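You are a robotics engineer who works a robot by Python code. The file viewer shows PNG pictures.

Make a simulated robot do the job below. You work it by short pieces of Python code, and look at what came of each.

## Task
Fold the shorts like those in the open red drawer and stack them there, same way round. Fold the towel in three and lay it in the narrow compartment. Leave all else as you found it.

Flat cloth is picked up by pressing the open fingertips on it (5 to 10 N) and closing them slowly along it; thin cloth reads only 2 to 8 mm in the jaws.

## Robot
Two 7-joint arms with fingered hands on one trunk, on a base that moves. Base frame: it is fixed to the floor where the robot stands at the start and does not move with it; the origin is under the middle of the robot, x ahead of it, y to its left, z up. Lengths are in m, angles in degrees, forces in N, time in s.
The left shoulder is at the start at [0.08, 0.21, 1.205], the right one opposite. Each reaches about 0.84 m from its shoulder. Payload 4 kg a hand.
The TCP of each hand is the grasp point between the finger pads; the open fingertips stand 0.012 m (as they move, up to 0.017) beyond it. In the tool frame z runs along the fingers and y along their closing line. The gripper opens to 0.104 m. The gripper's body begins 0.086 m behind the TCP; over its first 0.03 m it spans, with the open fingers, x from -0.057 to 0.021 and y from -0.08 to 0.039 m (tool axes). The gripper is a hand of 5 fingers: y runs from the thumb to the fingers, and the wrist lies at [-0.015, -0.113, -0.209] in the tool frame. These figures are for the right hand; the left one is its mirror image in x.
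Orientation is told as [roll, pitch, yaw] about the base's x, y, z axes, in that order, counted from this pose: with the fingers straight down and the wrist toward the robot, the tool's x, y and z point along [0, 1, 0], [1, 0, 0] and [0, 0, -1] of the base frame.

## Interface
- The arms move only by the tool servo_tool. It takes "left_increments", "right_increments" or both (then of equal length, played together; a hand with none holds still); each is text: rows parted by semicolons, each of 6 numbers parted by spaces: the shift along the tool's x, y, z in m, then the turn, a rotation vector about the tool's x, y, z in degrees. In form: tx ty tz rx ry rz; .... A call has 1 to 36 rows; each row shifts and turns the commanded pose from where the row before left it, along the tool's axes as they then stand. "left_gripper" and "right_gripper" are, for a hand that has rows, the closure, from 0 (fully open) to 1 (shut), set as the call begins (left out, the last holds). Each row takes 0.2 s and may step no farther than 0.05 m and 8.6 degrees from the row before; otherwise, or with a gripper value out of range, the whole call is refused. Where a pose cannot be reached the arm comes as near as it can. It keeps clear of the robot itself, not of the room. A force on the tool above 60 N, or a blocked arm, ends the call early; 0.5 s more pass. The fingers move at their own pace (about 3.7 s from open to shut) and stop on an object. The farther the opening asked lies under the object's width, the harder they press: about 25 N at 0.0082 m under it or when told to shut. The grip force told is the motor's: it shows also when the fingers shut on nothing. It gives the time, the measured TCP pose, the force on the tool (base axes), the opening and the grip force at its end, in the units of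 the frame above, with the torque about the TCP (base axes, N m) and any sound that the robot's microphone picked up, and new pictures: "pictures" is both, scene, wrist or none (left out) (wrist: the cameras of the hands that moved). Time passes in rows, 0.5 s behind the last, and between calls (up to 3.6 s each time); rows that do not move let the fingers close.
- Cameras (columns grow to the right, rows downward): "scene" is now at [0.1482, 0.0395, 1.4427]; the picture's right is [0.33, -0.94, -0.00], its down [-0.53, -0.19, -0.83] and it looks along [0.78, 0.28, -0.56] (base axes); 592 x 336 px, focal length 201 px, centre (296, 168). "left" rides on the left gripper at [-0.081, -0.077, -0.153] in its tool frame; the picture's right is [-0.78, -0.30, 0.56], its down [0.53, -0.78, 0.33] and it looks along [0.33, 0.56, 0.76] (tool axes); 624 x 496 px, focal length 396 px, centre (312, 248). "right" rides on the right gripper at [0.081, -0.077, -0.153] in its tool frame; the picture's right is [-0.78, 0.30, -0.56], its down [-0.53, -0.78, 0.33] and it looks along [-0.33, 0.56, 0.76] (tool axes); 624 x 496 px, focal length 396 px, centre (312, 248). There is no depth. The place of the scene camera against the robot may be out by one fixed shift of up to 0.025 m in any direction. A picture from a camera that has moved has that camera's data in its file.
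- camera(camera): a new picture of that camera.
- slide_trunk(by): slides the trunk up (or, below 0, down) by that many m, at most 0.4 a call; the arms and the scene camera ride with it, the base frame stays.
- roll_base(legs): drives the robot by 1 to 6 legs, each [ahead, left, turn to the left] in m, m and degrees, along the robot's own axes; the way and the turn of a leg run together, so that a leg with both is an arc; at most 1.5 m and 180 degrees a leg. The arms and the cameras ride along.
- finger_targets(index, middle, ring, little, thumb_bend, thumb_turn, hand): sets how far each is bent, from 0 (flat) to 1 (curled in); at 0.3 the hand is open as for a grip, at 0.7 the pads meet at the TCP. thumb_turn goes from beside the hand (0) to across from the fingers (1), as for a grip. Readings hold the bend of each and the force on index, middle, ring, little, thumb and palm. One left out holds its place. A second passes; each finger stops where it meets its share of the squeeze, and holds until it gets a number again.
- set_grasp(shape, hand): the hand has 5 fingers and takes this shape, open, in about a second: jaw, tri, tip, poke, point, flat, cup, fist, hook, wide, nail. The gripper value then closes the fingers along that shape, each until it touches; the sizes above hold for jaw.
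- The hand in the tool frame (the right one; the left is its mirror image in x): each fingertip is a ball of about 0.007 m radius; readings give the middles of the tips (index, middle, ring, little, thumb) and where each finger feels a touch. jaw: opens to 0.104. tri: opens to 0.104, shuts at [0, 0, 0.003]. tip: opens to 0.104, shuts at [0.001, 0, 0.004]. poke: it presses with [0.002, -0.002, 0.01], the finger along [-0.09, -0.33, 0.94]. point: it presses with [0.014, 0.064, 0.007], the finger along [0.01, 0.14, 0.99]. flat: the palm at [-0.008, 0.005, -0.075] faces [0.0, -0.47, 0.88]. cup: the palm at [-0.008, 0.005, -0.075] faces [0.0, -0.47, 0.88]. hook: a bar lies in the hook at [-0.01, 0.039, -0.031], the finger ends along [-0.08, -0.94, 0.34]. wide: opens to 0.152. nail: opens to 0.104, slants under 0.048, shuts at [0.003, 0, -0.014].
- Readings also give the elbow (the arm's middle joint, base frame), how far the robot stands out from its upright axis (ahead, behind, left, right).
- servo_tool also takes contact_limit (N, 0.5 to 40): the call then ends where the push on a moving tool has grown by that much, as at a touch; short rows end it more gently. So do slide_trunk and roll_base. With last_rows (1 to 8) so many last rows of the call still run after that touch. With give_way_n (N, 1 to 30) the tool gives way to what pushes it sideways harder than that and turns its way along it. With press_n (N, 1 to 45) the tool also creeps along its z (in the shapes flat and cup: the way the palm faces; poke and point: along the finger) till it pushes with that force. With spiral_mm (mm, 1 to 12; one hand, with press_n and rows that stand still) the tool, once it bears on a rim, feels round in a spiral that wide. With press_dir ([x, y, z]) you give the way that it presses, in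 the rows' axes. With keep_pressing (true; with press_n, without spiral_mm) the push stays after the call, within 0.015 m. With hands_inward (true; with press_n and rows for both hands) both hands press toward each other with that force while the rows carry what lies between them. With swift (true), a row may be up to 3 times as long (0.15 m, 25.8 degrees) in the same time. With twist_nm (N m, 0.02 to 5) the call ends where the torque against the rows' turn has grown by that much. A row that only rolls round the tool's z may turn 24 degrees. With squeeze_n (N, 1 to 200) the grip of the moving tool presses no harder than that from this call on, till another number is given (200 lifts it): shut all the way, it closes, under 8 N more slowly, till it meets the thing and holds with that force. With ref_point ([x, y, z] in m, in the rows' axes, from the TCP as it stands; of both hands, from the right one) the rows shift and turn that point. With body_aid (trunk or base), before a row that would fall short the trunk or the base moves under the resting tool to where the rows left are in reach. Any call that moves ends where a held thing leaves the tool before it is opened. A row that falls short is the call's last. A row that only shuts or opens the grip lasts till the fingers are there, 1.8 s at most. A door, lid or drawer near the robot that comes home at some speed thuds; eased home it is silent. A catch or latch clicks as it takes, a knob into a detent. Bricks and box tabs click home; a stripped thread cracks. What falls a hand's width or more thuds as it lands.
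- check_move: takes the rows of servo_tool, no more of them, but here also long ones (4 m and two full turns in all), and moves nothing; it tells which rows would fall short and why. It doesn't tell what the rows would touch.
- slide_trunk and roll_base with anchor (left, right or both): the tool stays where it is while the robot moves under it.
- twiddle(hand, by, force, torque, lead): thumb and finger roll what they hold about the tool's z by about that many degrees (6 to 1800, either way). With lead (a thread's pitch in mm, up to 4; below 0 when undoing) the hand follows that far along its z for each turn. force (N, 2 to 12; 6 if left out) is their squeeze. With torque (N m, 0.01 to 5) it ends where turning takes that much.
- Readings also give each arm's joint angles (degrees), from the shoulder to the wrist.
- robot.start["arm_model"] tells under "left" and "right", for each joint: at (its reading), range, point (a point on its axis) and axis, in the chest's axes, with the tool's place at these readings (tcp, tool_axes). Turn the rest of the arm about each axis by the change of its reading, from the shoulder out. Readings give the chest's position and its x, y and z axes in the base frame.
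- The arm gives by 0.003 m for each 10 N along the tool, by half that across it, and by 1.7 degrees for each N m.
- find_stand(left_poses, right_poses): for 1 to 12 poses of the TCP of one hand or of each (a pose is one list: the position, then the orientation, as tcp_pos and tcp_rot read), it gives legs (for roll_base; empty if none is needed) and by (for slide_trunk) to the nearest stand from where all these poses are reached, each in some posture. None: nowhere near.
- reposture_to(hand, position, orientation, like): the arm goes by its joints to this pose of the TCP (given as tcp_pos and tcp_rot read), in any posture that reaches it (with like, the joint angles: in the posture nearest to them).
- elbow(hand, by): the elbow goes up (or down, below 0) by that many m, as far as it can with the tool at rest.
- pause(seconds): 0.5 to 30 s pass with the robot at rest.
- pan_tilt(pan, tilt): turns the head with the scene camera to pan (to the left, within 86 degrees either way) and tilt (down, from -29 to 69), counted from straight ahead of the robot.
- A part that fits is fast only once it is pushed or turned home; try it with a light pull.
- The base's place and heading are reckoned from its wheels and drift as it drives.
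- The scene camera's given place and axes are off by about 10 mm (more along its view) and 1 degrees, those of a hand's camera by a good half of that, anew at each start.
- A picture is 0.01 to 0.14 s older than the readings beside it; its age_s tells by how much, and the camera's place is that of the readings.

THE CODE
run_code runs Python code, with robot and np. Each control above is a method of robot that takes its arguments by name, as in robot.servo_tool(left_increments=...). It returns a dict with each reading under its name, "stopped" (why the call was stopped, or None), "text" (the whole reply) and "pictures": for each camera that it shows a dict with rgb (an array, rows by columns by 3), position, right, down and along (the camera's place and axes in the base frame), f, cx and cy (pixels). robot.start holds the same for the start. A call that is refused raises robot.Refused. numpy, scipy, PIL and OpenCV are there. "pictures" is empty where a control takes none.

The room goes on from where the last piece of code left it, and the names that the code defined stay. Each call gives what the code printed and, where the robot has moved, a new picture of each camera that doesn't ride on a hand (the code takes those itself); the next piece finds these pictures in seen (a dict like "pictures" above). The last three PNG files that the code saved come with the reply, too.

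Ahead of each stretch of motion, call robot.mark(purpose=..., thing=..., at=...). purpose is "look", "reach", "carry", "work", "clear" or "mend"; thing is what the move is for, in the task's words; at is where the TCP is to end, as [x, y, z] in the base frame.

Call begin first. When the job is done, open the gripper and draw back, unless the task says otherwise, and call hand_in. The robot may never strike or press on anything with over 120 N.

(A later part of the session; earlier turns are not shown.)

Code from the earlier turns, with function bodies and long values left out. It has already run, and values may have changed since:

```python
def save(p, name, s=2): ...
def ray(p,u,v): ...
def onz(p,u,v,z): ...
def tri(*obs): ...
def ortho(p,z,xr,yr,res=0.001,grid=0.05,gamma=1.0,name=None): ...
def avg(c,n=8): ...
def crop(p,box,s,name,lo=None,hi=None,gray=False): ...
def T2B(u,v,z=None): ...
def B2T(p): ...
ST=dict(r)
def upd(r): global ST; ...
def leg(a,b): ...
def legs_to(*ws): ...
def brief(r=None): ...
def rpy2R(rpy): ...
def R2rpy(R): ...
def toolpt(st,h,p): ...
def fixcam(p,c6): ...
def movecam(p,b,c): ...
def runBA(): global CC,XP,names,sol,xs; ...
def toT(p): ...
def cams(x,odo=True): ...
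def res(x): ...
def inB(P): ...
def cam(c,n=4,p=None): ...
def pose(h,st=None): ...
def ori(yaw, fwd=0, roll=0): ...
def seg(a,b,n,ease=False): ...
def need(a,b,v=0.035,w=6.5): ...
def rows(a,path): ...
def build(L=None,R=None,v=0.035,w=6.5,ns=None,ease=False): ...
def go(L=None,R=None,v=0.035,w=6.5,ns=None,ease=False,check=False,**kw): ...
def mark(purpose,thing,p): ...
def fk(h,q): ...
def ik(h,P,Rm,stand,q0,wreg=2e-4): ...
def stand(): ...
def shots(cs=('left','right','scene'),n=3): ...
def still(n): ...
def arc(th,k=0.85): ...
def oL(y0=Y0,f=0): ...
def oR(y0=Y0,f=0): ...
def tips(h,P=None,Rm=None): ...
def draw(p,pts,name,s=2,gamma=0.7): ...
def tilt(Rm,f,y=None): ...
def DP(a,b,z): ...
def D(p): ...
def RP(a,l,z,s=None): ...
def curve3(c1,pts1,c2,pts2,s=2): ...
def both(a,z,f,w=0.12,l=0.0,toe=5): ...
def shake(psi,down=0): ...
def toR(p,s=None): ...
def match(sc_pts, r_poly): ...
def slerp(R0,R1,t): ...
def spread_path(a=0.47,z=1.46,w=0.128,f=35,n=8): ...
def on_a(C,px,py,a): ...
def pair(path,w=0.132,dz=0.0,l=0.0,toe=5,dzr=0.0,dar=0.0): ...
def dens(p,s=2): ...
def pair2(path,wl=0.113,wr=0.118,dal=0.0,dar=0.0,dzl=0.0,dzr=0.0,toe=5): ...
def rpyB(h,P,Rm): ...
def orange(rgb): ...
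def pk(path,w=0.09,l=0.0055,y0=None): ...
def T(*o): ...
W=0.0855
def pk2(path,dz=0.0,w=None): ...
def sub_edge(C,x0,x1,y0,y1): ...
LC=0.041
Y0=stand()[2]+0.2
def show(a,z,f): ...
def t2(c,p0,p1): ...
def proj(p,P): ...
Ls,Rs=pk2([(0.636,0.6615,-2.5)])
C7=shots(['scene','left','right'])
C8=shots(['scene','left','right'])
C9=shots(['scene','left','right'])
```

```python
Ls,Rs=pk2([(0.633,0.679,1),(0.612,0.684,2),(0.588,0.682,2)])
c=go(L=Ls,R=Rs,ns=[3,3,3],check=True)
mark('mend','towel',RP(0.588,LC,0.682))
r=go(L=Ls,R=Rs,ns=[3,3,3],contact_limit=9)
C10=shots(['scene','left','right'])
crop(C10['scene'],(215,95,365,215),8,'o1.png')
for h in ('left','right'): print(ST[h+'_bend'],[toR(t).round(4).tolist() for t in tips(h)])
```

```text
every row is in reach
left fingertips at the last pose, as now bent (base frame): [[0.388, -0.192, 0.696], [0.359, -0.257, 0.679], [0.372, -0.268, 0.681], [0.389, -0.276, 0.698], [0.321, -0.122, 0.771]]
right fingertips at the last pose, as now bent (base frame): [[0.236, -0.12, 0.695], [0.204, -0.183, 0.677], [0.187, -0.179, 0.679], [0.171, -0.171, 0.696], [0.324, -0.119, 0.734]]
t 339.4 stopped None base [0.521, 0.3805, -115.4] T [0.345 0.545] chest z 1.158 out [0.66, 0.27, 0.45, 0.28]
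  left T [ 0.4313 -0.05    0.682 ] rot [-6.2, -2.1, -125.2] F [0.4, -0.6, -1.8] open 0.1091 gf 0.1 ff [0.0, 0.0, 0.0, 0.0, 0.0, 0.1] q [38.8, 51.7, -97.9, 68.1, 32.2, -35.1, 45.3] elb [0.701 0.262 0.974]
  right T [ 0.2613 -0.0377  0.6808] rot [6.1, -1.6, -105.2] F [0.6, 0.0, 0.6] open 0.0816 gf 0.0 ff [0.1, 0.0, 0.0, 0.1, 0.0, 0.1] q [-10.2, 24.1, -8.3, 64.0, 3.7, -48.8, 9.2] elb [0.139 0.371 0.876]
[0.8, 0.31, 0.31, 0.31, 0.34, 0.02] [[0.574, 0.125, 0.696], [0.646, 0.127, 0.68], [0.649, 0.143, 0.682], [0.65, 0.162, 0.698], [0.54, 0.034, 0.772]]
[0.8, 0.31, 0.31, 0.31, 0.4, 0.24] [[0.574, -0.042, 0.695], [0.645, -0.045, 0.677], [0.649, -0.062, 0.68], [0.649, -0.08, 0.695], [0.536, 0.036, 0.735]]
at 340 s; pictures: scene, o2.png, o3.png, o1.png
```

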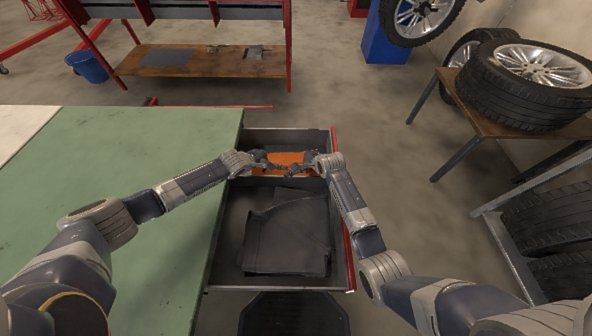

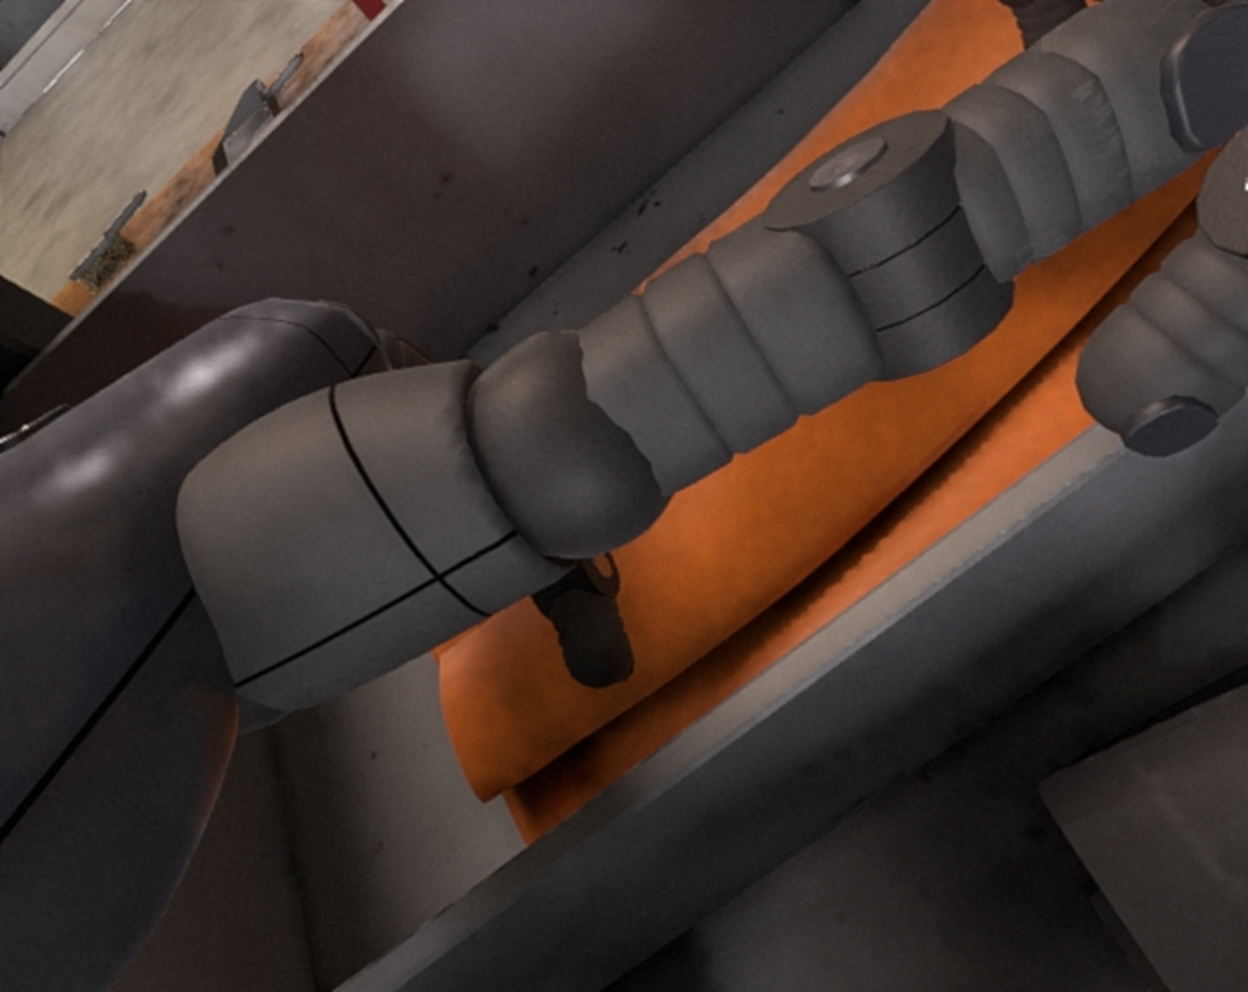

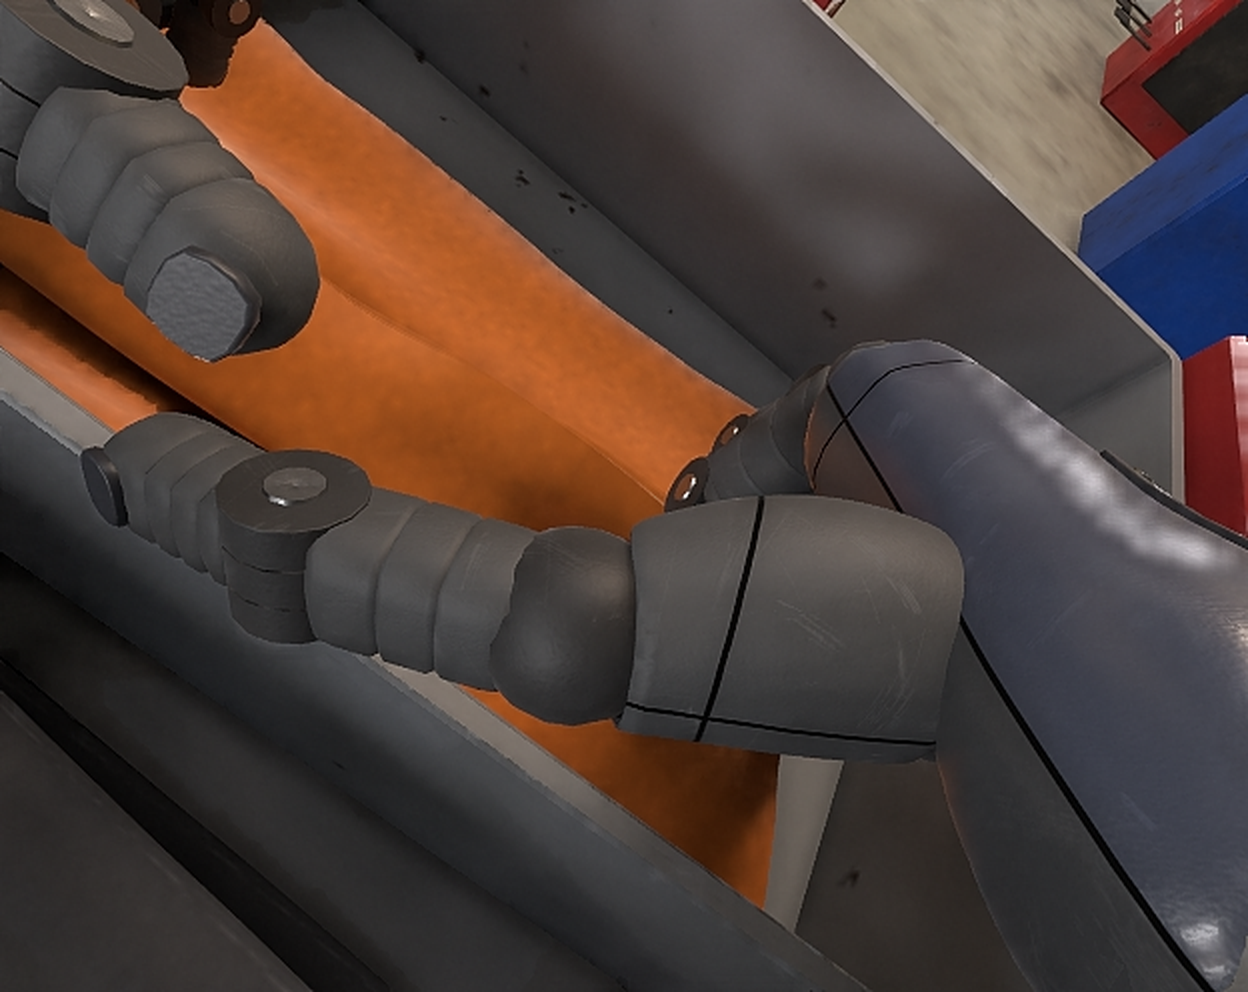

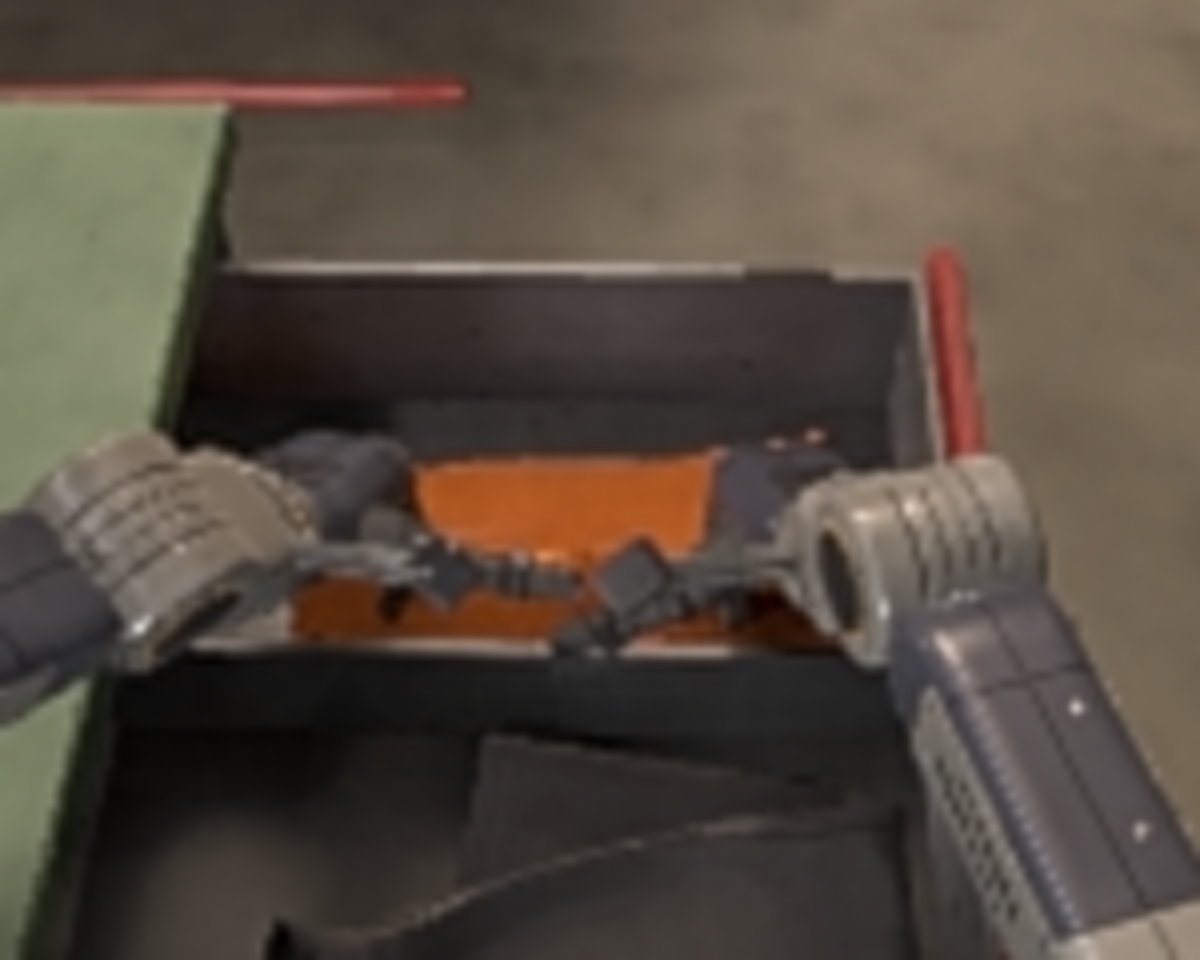

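```python
for z in (0.655,0.665,0.675):
    print(z,'edge',[toR(onz(C10['right'],u/2,v/2,z))[:2].round(3).tolist() for u,v in [(325,280),(430,345),(560,420),(660,495)]])
    print('   far',[toR(onz(C10['right'],u/2,v/2,z))[:2].round(3).tolist() for u,v in [(262,22),(320,78),(450,172),(600,300),(750,408)]])
    print('   loop',[toR(onz(C10['right'],u/2,v/2,z))[:2].round(3).tolist() for u,v in [(3,265),(120,350),(260,445)]], [toR(onz(C10['left'],u/2,v/2,z))[:2].round(3).tolist() for u,v in [(485,800),(700,660),(900,500),(1050,350),(1190,205)]])
    print('   leftend',[toR(onz(C10['left'],u/2,v/2,z))[:2].round(3).tolist() for u,v in [(437,655),(445,720),(485,800),(505,795),(527,843)]])
crop(C10['left'],(190,260,390,440),6,'o1.png',0,200)
crop(C10['right'],(80,0,400,280),4,'o2.png',40,240)
crop(C10['right'],(280,340,440,496),6,'o3.png',0,160)
```

```text
0.655 edge [[0.635, 0.077], [0.641, 0.045], [0.65, 0.002], [0.652, -0.036]]
   far [[0.698, 0.151], [0.696, 0.127], [0.702, 0.08], [0.702, 0.017], [0.711, -0.048]]
   loop [[0.581, 0.122], [0.582, 0.092], [0.585, 0.055]] [[0.586, 0.187], [0.58, 0.117], [0.582, 0.055], [0.589, 0.007], [0.596, -0.038]]
   leftend [[0.634, 0.186], [0.614, 0.19], [0.586, 0.187], [0.584, 0.18], [0.57, 0.179]]
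0.665 edge [[0.628, 0.073], [0.633, 0.043], [0.642, 0.003], [0.644, -0.034]]
   far [[0.687, 0.143], [0.685, 0.12], [0.691, 0.076], [0.691, 0.016], [0.699, -0.045]]
   loop [[0.577, 0.116], [0.578, 0.087], [0.58, 0.052]] [[0.581, 0.18], [0.576, 0.115], [0.577, 0.056], [0.583, 0.011], [0.59, -0.032]]
   leftend [[0.626, 0.179], [0.607, 0.184], [0.581, 0.18], [0.579, 0.175], [0.565, 0.174]]
0.675 edge [[0.62, 0.069], [0.625, 0.041], [0.634, 0.003], [0.636, -0.031]]
   far [[0.676, 0.135], [0.674, 0.114], [0.68, 0.072], [0.68, 0.016], [0.687, -0.042]]
   loop [[0.572, 0.11], [0.573, 0.083], [0.575, 0.05]] [[0.576, 0.174], [0.571, 0.112], [0.572, 0.058], [0.578, 0.015], [0.585, -0.025]]
   leftend [[0.619, 0.173], [0.601, 0.177], [0.576, 0.174], [0.574, 0.169], [0.561, 0.168]]
at 340 s; pictures: o1.png, o2.png, o3.png
```

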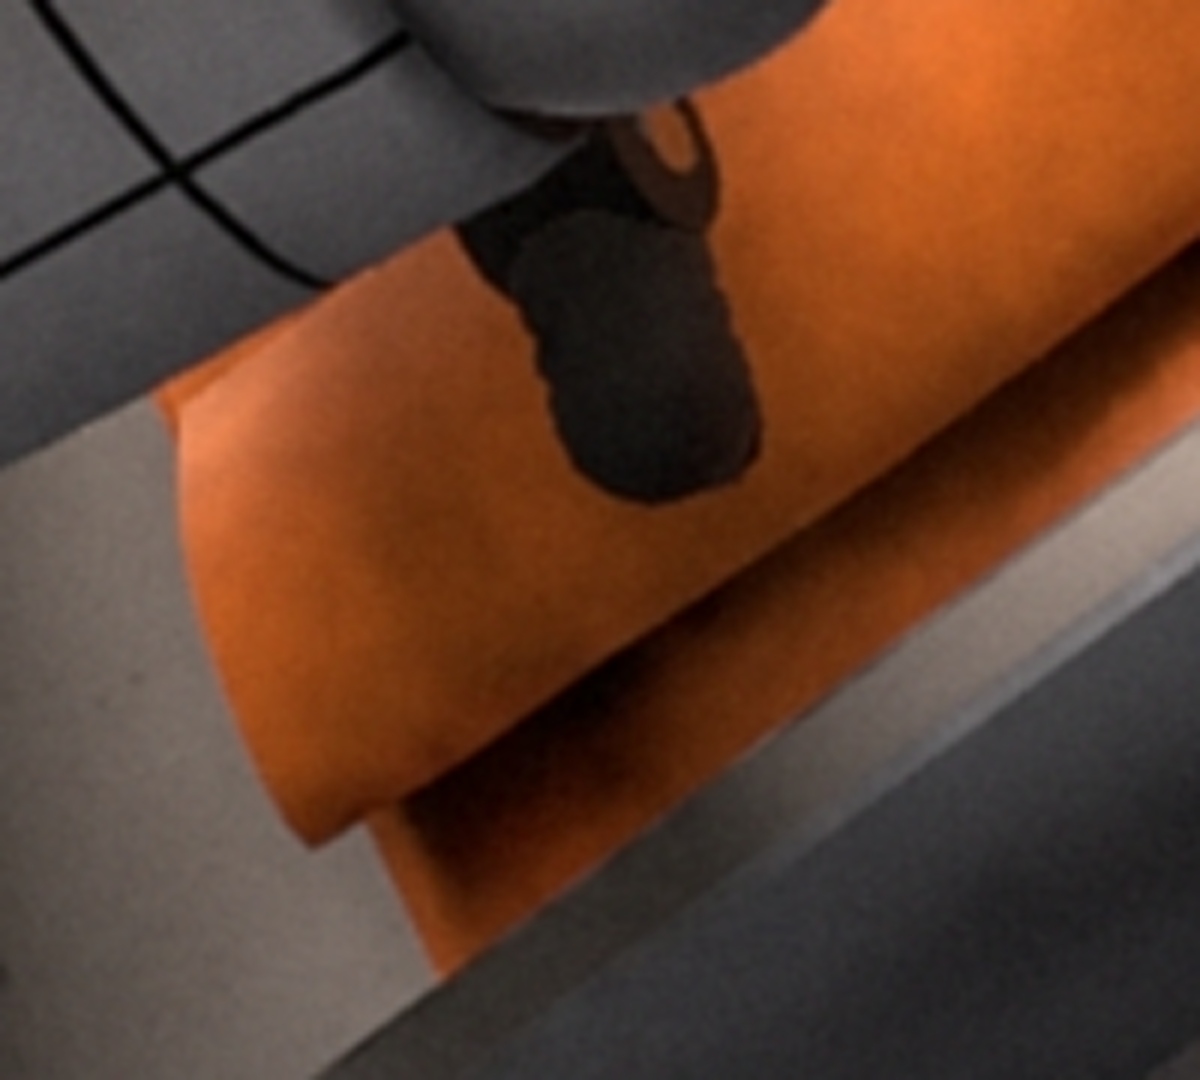

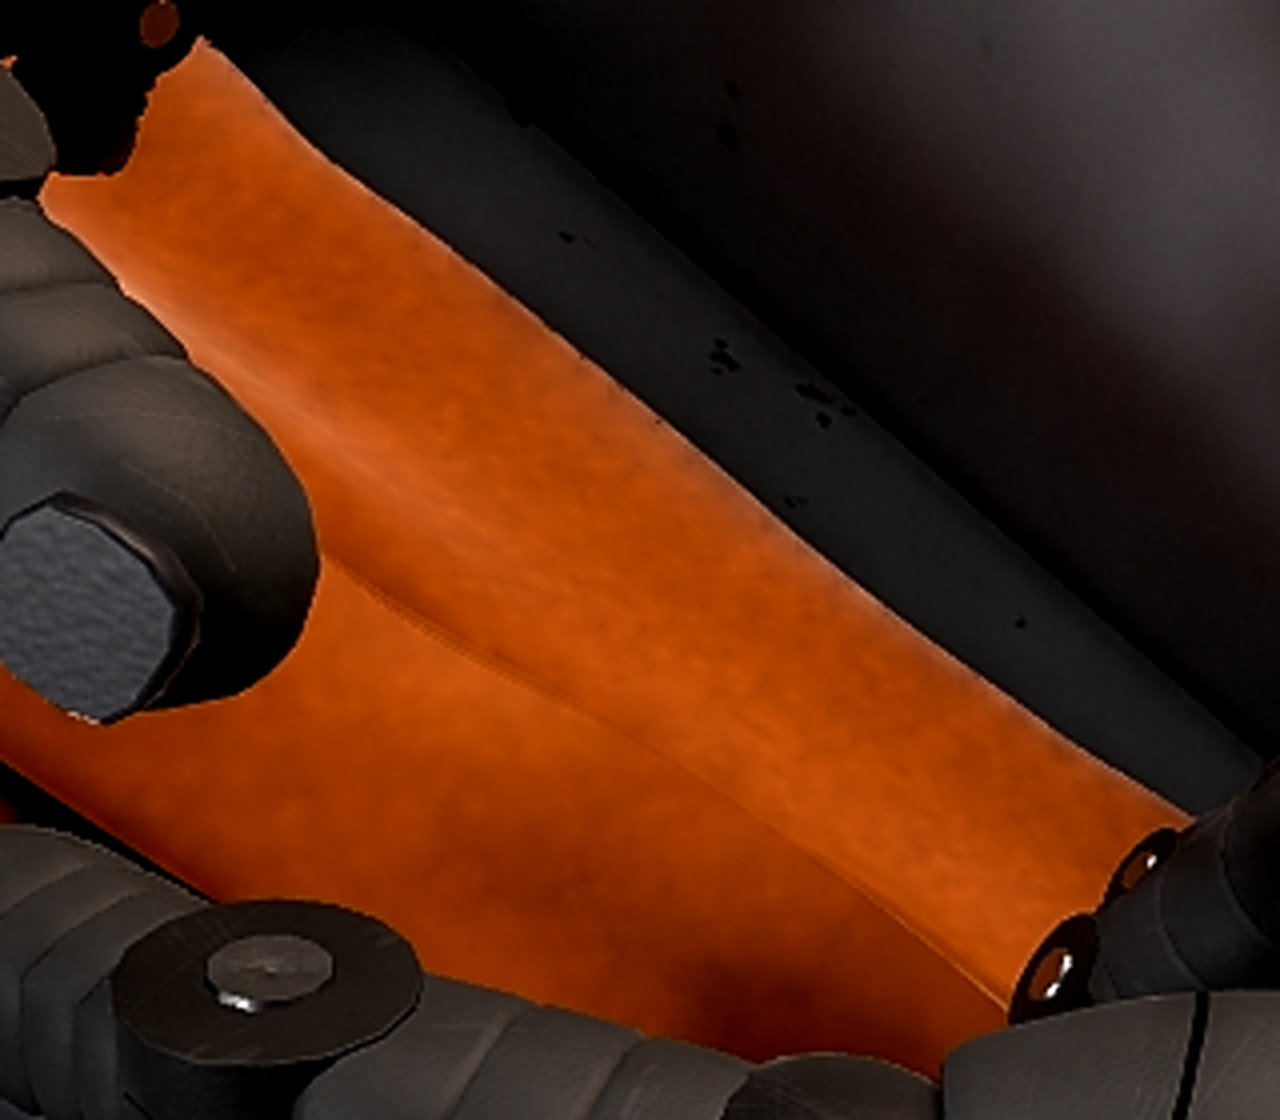

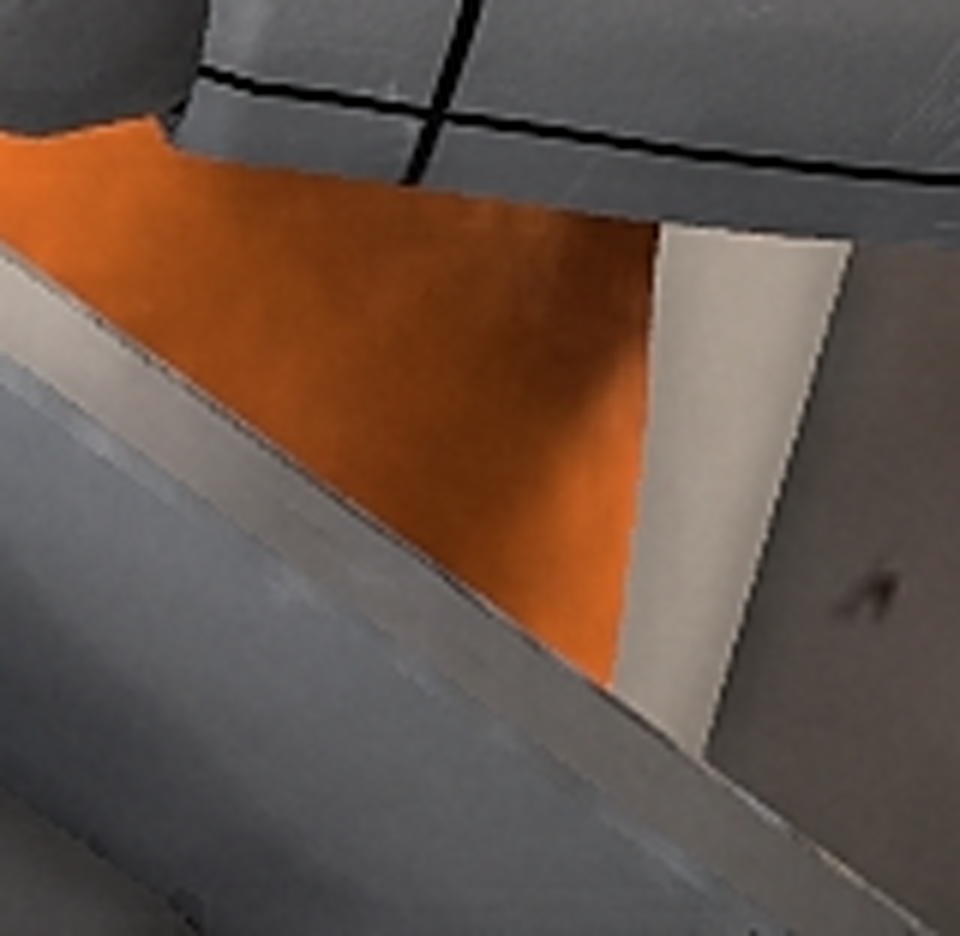

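```python
def pk3(path):
    return [(RP(al,LC+W,zl),oL(Y0,f)) for al,ar,zl,zr,f in path],[(RP(ar,LC-W,zr),oR(Y0,f)) for al,ar,zl,zr,f in path]
Ls,Rs=pk3([(0.596,0.600,0.694,0.694,0),(0.613,0.628,0.693,0.693,-5)])
c=go(L=Ls,R=Rs,ns=[2,3],check=True)
mark('mend','towel',RP(0.62,LC,0.693))
r=go(L=Ls,R=Rs,ns=[2,3])
r=upd(robot.finger_targets(index=0.50,hand='left'))
r=upd(robot.finger_targets(index=0.50,hand='right'))
r=upd(robot.pause(seconds=0.5))
C11=shots(['scene','left','right'])
crop(C11['scene'],(215,95,365,215),8,'o1.png')
for h in ('left','right'): print(ST[h+'_bend'],[toR(t).round(4).tolist() for t in tips(h)])
```

```text
every row is in reach
left fingertips at the last pose, as now bent (base frame): [[0.376, -0.217, 0.708], [0.349, -0.28, 0.683], [0.361, -0.29, 0.685], [0.377, -0.301, 0.702], [0.303, -0.154, 0.785]]
right fingertips at the last pose, as now bent (base frame): [[0.217, -0.158, 0.708], [0.186, -0.22, 0.683], [0.169, -0.216, 0.685], [0.152, -0.21, 0.701], [0.305, -0.162, 0.75]]
t 342.7 stopped None base [0.521, 0.3805, -115.4] T [0.345 0.545] chest z 1.1595 out [0.71, 0.27, 0.42, 0.28]
  left T [ 0.4297 -0.0753  0.693 ] rot [-6.1, 5.1, -125.2] F [-0.7, 1.2, 1.0] open 0.1091 gf 0.1 ff [0.1, 0.0, 0.0, 0.0, 0.0, 0.0] q [29.7, 58.7, -95.3, 58.0, 51.6, -39.1, 34.9] elb [0.679 0.222 1.005]
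  right T [ 0.2581 -0.0793  0.6931] rot [5.9, 4.9, -105.2] F [1.4, 0.4, 1.3] open 0.0816 gf 0.0 ff [0.0, 0.0, 0.0, 0.1, 0.0, 0.0] q [-10.3, 37.8, -7.7, 48.6, 6.7, -53.5, 7.3] elb [0.146 0.308 0.91 ]
[0.5, 0.31, 0.31, 0.31, 0.34, 0.02] [[0.644, 0.115, 0.686], [0.671, 0.127, 0.684], [0.674, 0.143, 0.685], [0.677, 0.162, 0.702], [0.577, 0.032, 0.785]]
[0.5, 0.31, 0.31, 0.31, 0.4, 0.24] [[0.66, -0.032, 0.687], [0.686, -0.046, 0.683], [0.691, -0.062, 0.685], [0.692, -0.081, 0.701], [0.584, 0.037, 0.75]]
at 346 s; pictures: scene, o2.png, o3.png, o1.png
```

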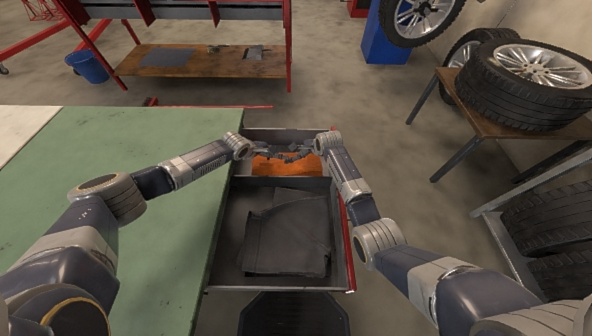

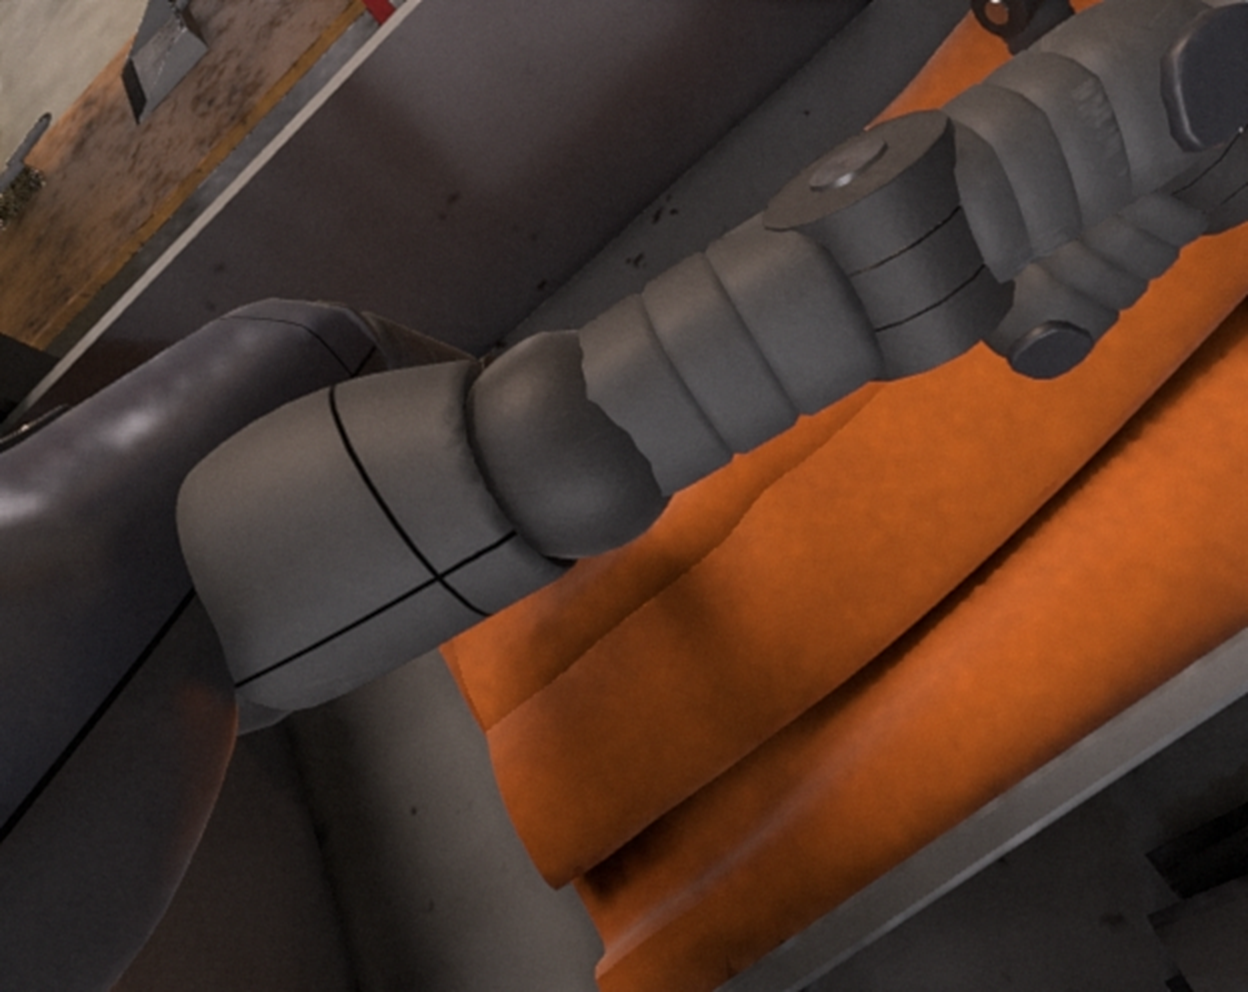

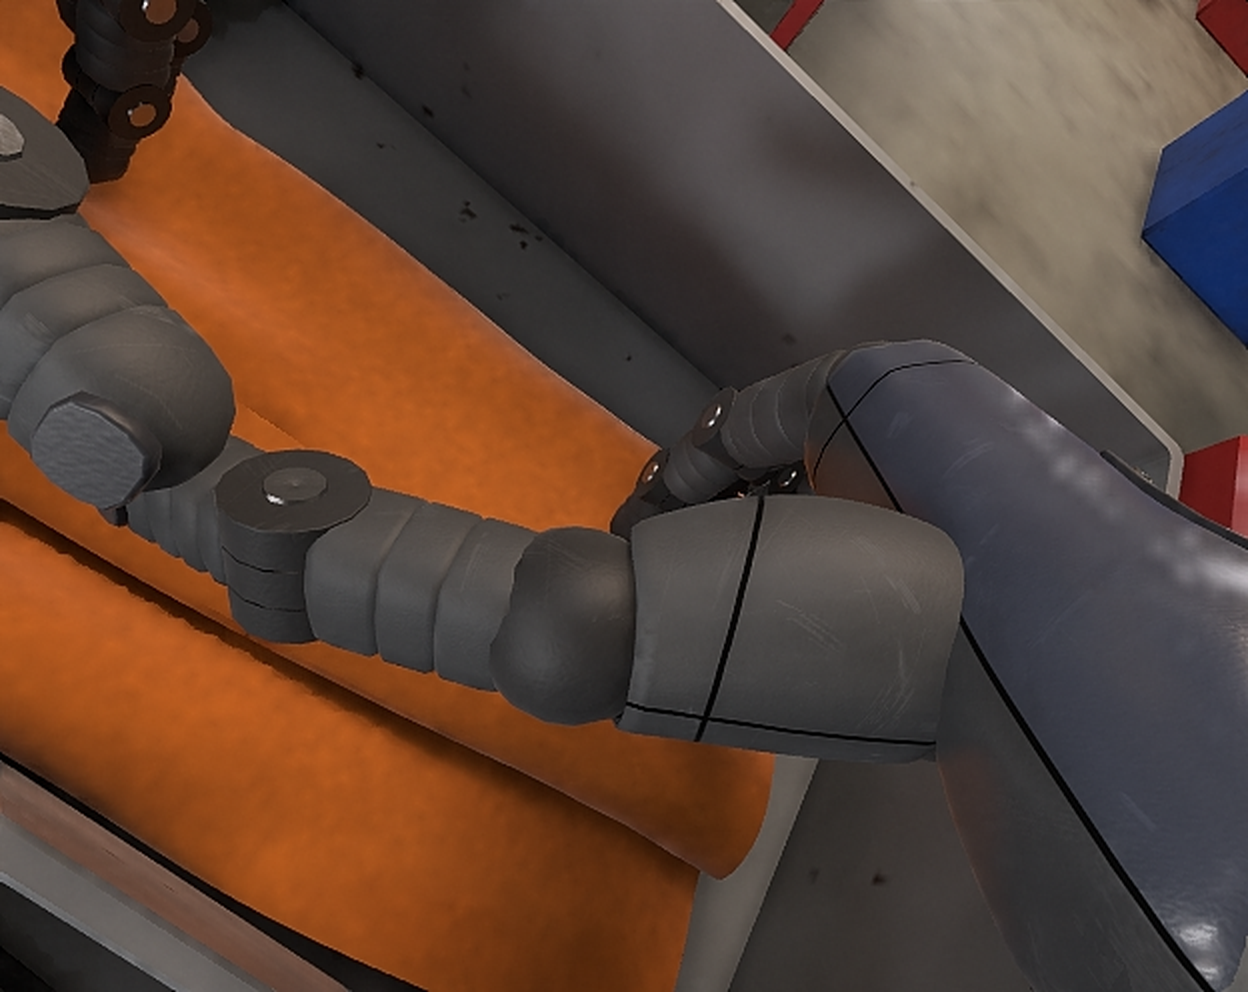

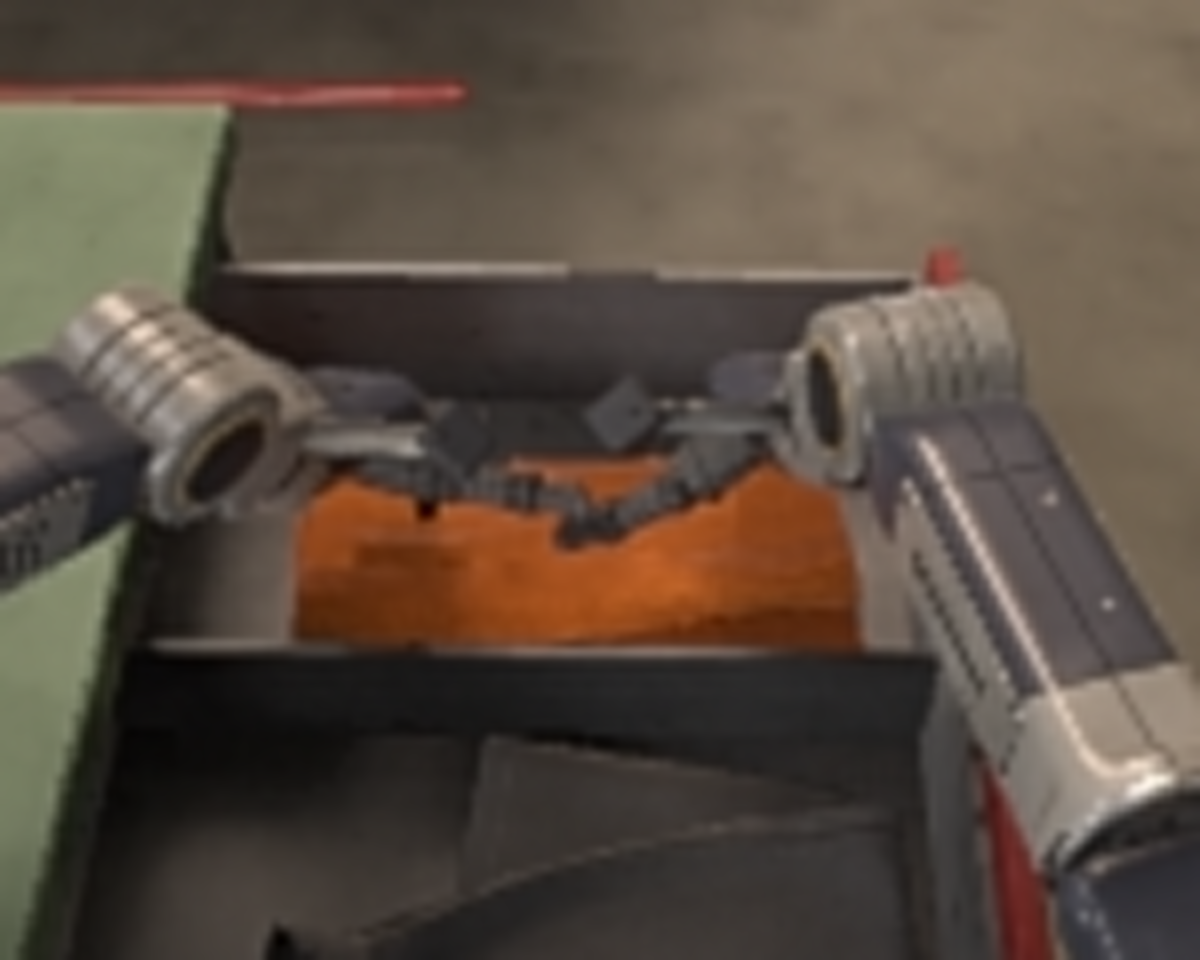

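```python
for nm,c,p0,p1 in [('loopend L','left',(485,800),(557,889)),('corner L','left',(441,660),(487,733)),('far kink','right',(320,78),(232,125))]:
    P,e=T((C10[c],p0[0]/2,p0[1]/2),(C11[c],p1[0]/2,p1[1]/2)); print(nm,P.round(4),e)
for z in (0.655,0.665):
    print(z,'edgeL',[toR(onz(C11['left'],u/2,v/2,z))[:2].round(3).tolist() for u,v in [(487,733),(600,640),(700,560),(760,492),(870,398)]])
    print('   far',[toR(onz(C11['right'],u/2,v/2,z))[:2].round(3).tolist() for u,v in [(185,75),(232,125),(400,243),(560,375),(655,445)]])
    print('   loopR',[toR(onz(C11['right'],u/2,v/2,z))[:2].round(3).tolist() for u,v in [(3,500),(350,690),(600,810),(722,879)]])
    print('   nearR',[toR(onz(C11['right'],u/2,v/2,z))[:2].round(3).tolist() for u,v in [(3,752),(200,880),(450,990)]])
crop(C11['scene'],(240,135,340,185),12,'o1.png',30,220)
```

```text
loopend L [0.578 0.177 0.67 ] [0.0001, 0.0001]
corner L [0.624 0.179 0.666] [0.0004, 0.0004]
far kink [0.696 0.126 0.654] [0.0009, 0.0009]
0.655 edgeL [[0.629, 0.185], [0.629, 0.141], [0.629, 0.105], [0.633, 0.08], [0.634, 0.042]]
   far [[0.698, 0.143], [0.696, 0.125], [0.703, 0.071], [0.704, 0.009], [0.708, -0.028]]
   loopR [[0.582, 0.084], [0.592, -0.0], [0.605, -0.072], [0.61, -0.113]]
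   nearR [[0.544, 0.046], [0.545, -0.001], [0.553, -0.061]]
0.665 edgeL [[0.624, 0.18], [0.624, 0.138], [0.624, 0.103], [0.628, 0.08], [0.629, 0.044]]
   far [[0.691, 0.137], [0.689, 0.119], [0.696, 0.068], [0.697, 0.009], [0.7, -0.026]]
   loopR [[0.58, 0.08], [0.591, 0.0], [0.603, -0.068], [0.607, -0.107]]
   nearR [[0.545, 0.044], [0.545, 0.0], [0.553, -0.057]]
at 346 s; pictures: o1.png
```

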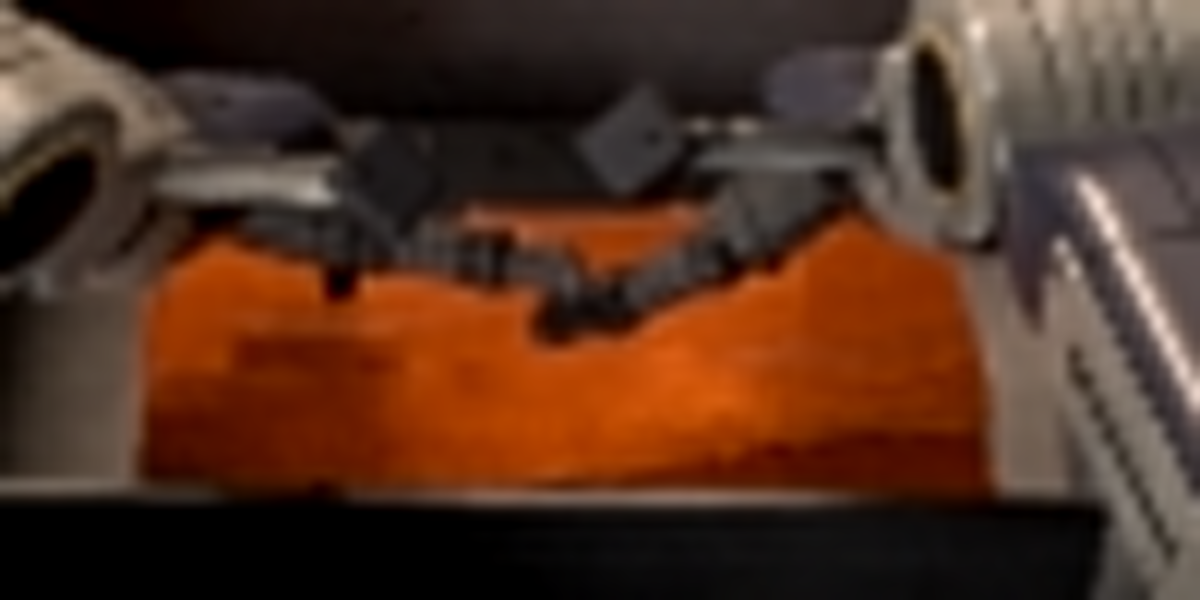

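```python
Ls,Rs=pk3([(0.613,0.632,0.675,0.675,-5),(0.613,0.632,0.660,0.6605,-5),(0.640,0.643,0.660,0.6605,-5)])
c=go(L=Ls,R=Rs,ns=[2,4,6],check=True)
mark('mend','towel',RP(0.64,LC,0.66))
r=go(L=Ls,R=Rs,ns=[2,4,6],contact_limit=12)
C12=shots(['scene','left','right'])
crop(C12['scene'],(215,95,365,215),8,'o1.png')
for h in ('left','right'): print(ST[h+'_bend'],[toR(t).round(4).tolist() for t in tips(h)])
```

```text
every row is in reach
left fingertips at the last pose, as now bent (base frame): [[0.337, -0.275, 0.654], [0.337, -0.304, 0.65], [0.35, -0.314, 0.653], [0.366, -0.325, 0.67], [0.292, -0.178, 0.753]]
right fingertips at the last pose, as now bent (base frame): [[0.203, -0.214, 0.654], [0.18, -0.233, 0.65], [0.163, -0.229, 0.652], [0.147, -0.223, 0.669], [0.299, -0.175, 0.718]]
t 348.8 stopped None base [0.521, 0.3805, -115.4] T [0.345 0.545] chest z 1.1594 out [0.72, 0.27, 0.39, 0.28]
  left T [ 0.4277 -0.1024  0.663 ] rot [-5.7, 4.3, -125.3] F [0.7, 2.1, 4.5] open 0.1306 gf 0.0 ff [0.1, 0.1, 0.1, 0.0, 0.0, 0.0] q [21.4, 57.4, -92.9, 43.0, 58.7, -32.5, 26.2] elb [0.645 0.211 0.999]
  right T [ 0.2576 -0.0943  0.6645] rot [5.9, 4.2, -105.2] F [2.0, 1.7, 7.8] open 0.1061 gf 0.1 ff [0.0, 0.1, 0.0, 0.0, 0.1, 0.0] q [-10.8, 41.6, -7.4, 36.7, 7.8, -44.9, 5.9] elb [0.15  0.292 0.922]
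[0.51, 0.32, 0.31, 0.31, 0.34, 0.02] [[0.671, 0.115, 0.657], [0.697, 0.127, 0.653], [0.702, 0.143, 0.656], [0.703, 0.162, 0.673], [0.603, 0.032, 0.755]]
[0.5, 0.32, 0.31, 0.31, 0.4, 0.24] [[0.675, -0.031, 0.659], [0.701, -0.044, 0.655], [0.705, -0.061, 0.657], [0.707, -0.08, 0.673], [0.598, 0.037, 0.721]]
at 349 s; pictures: scene, o2.png, o3.png, o1.png
```

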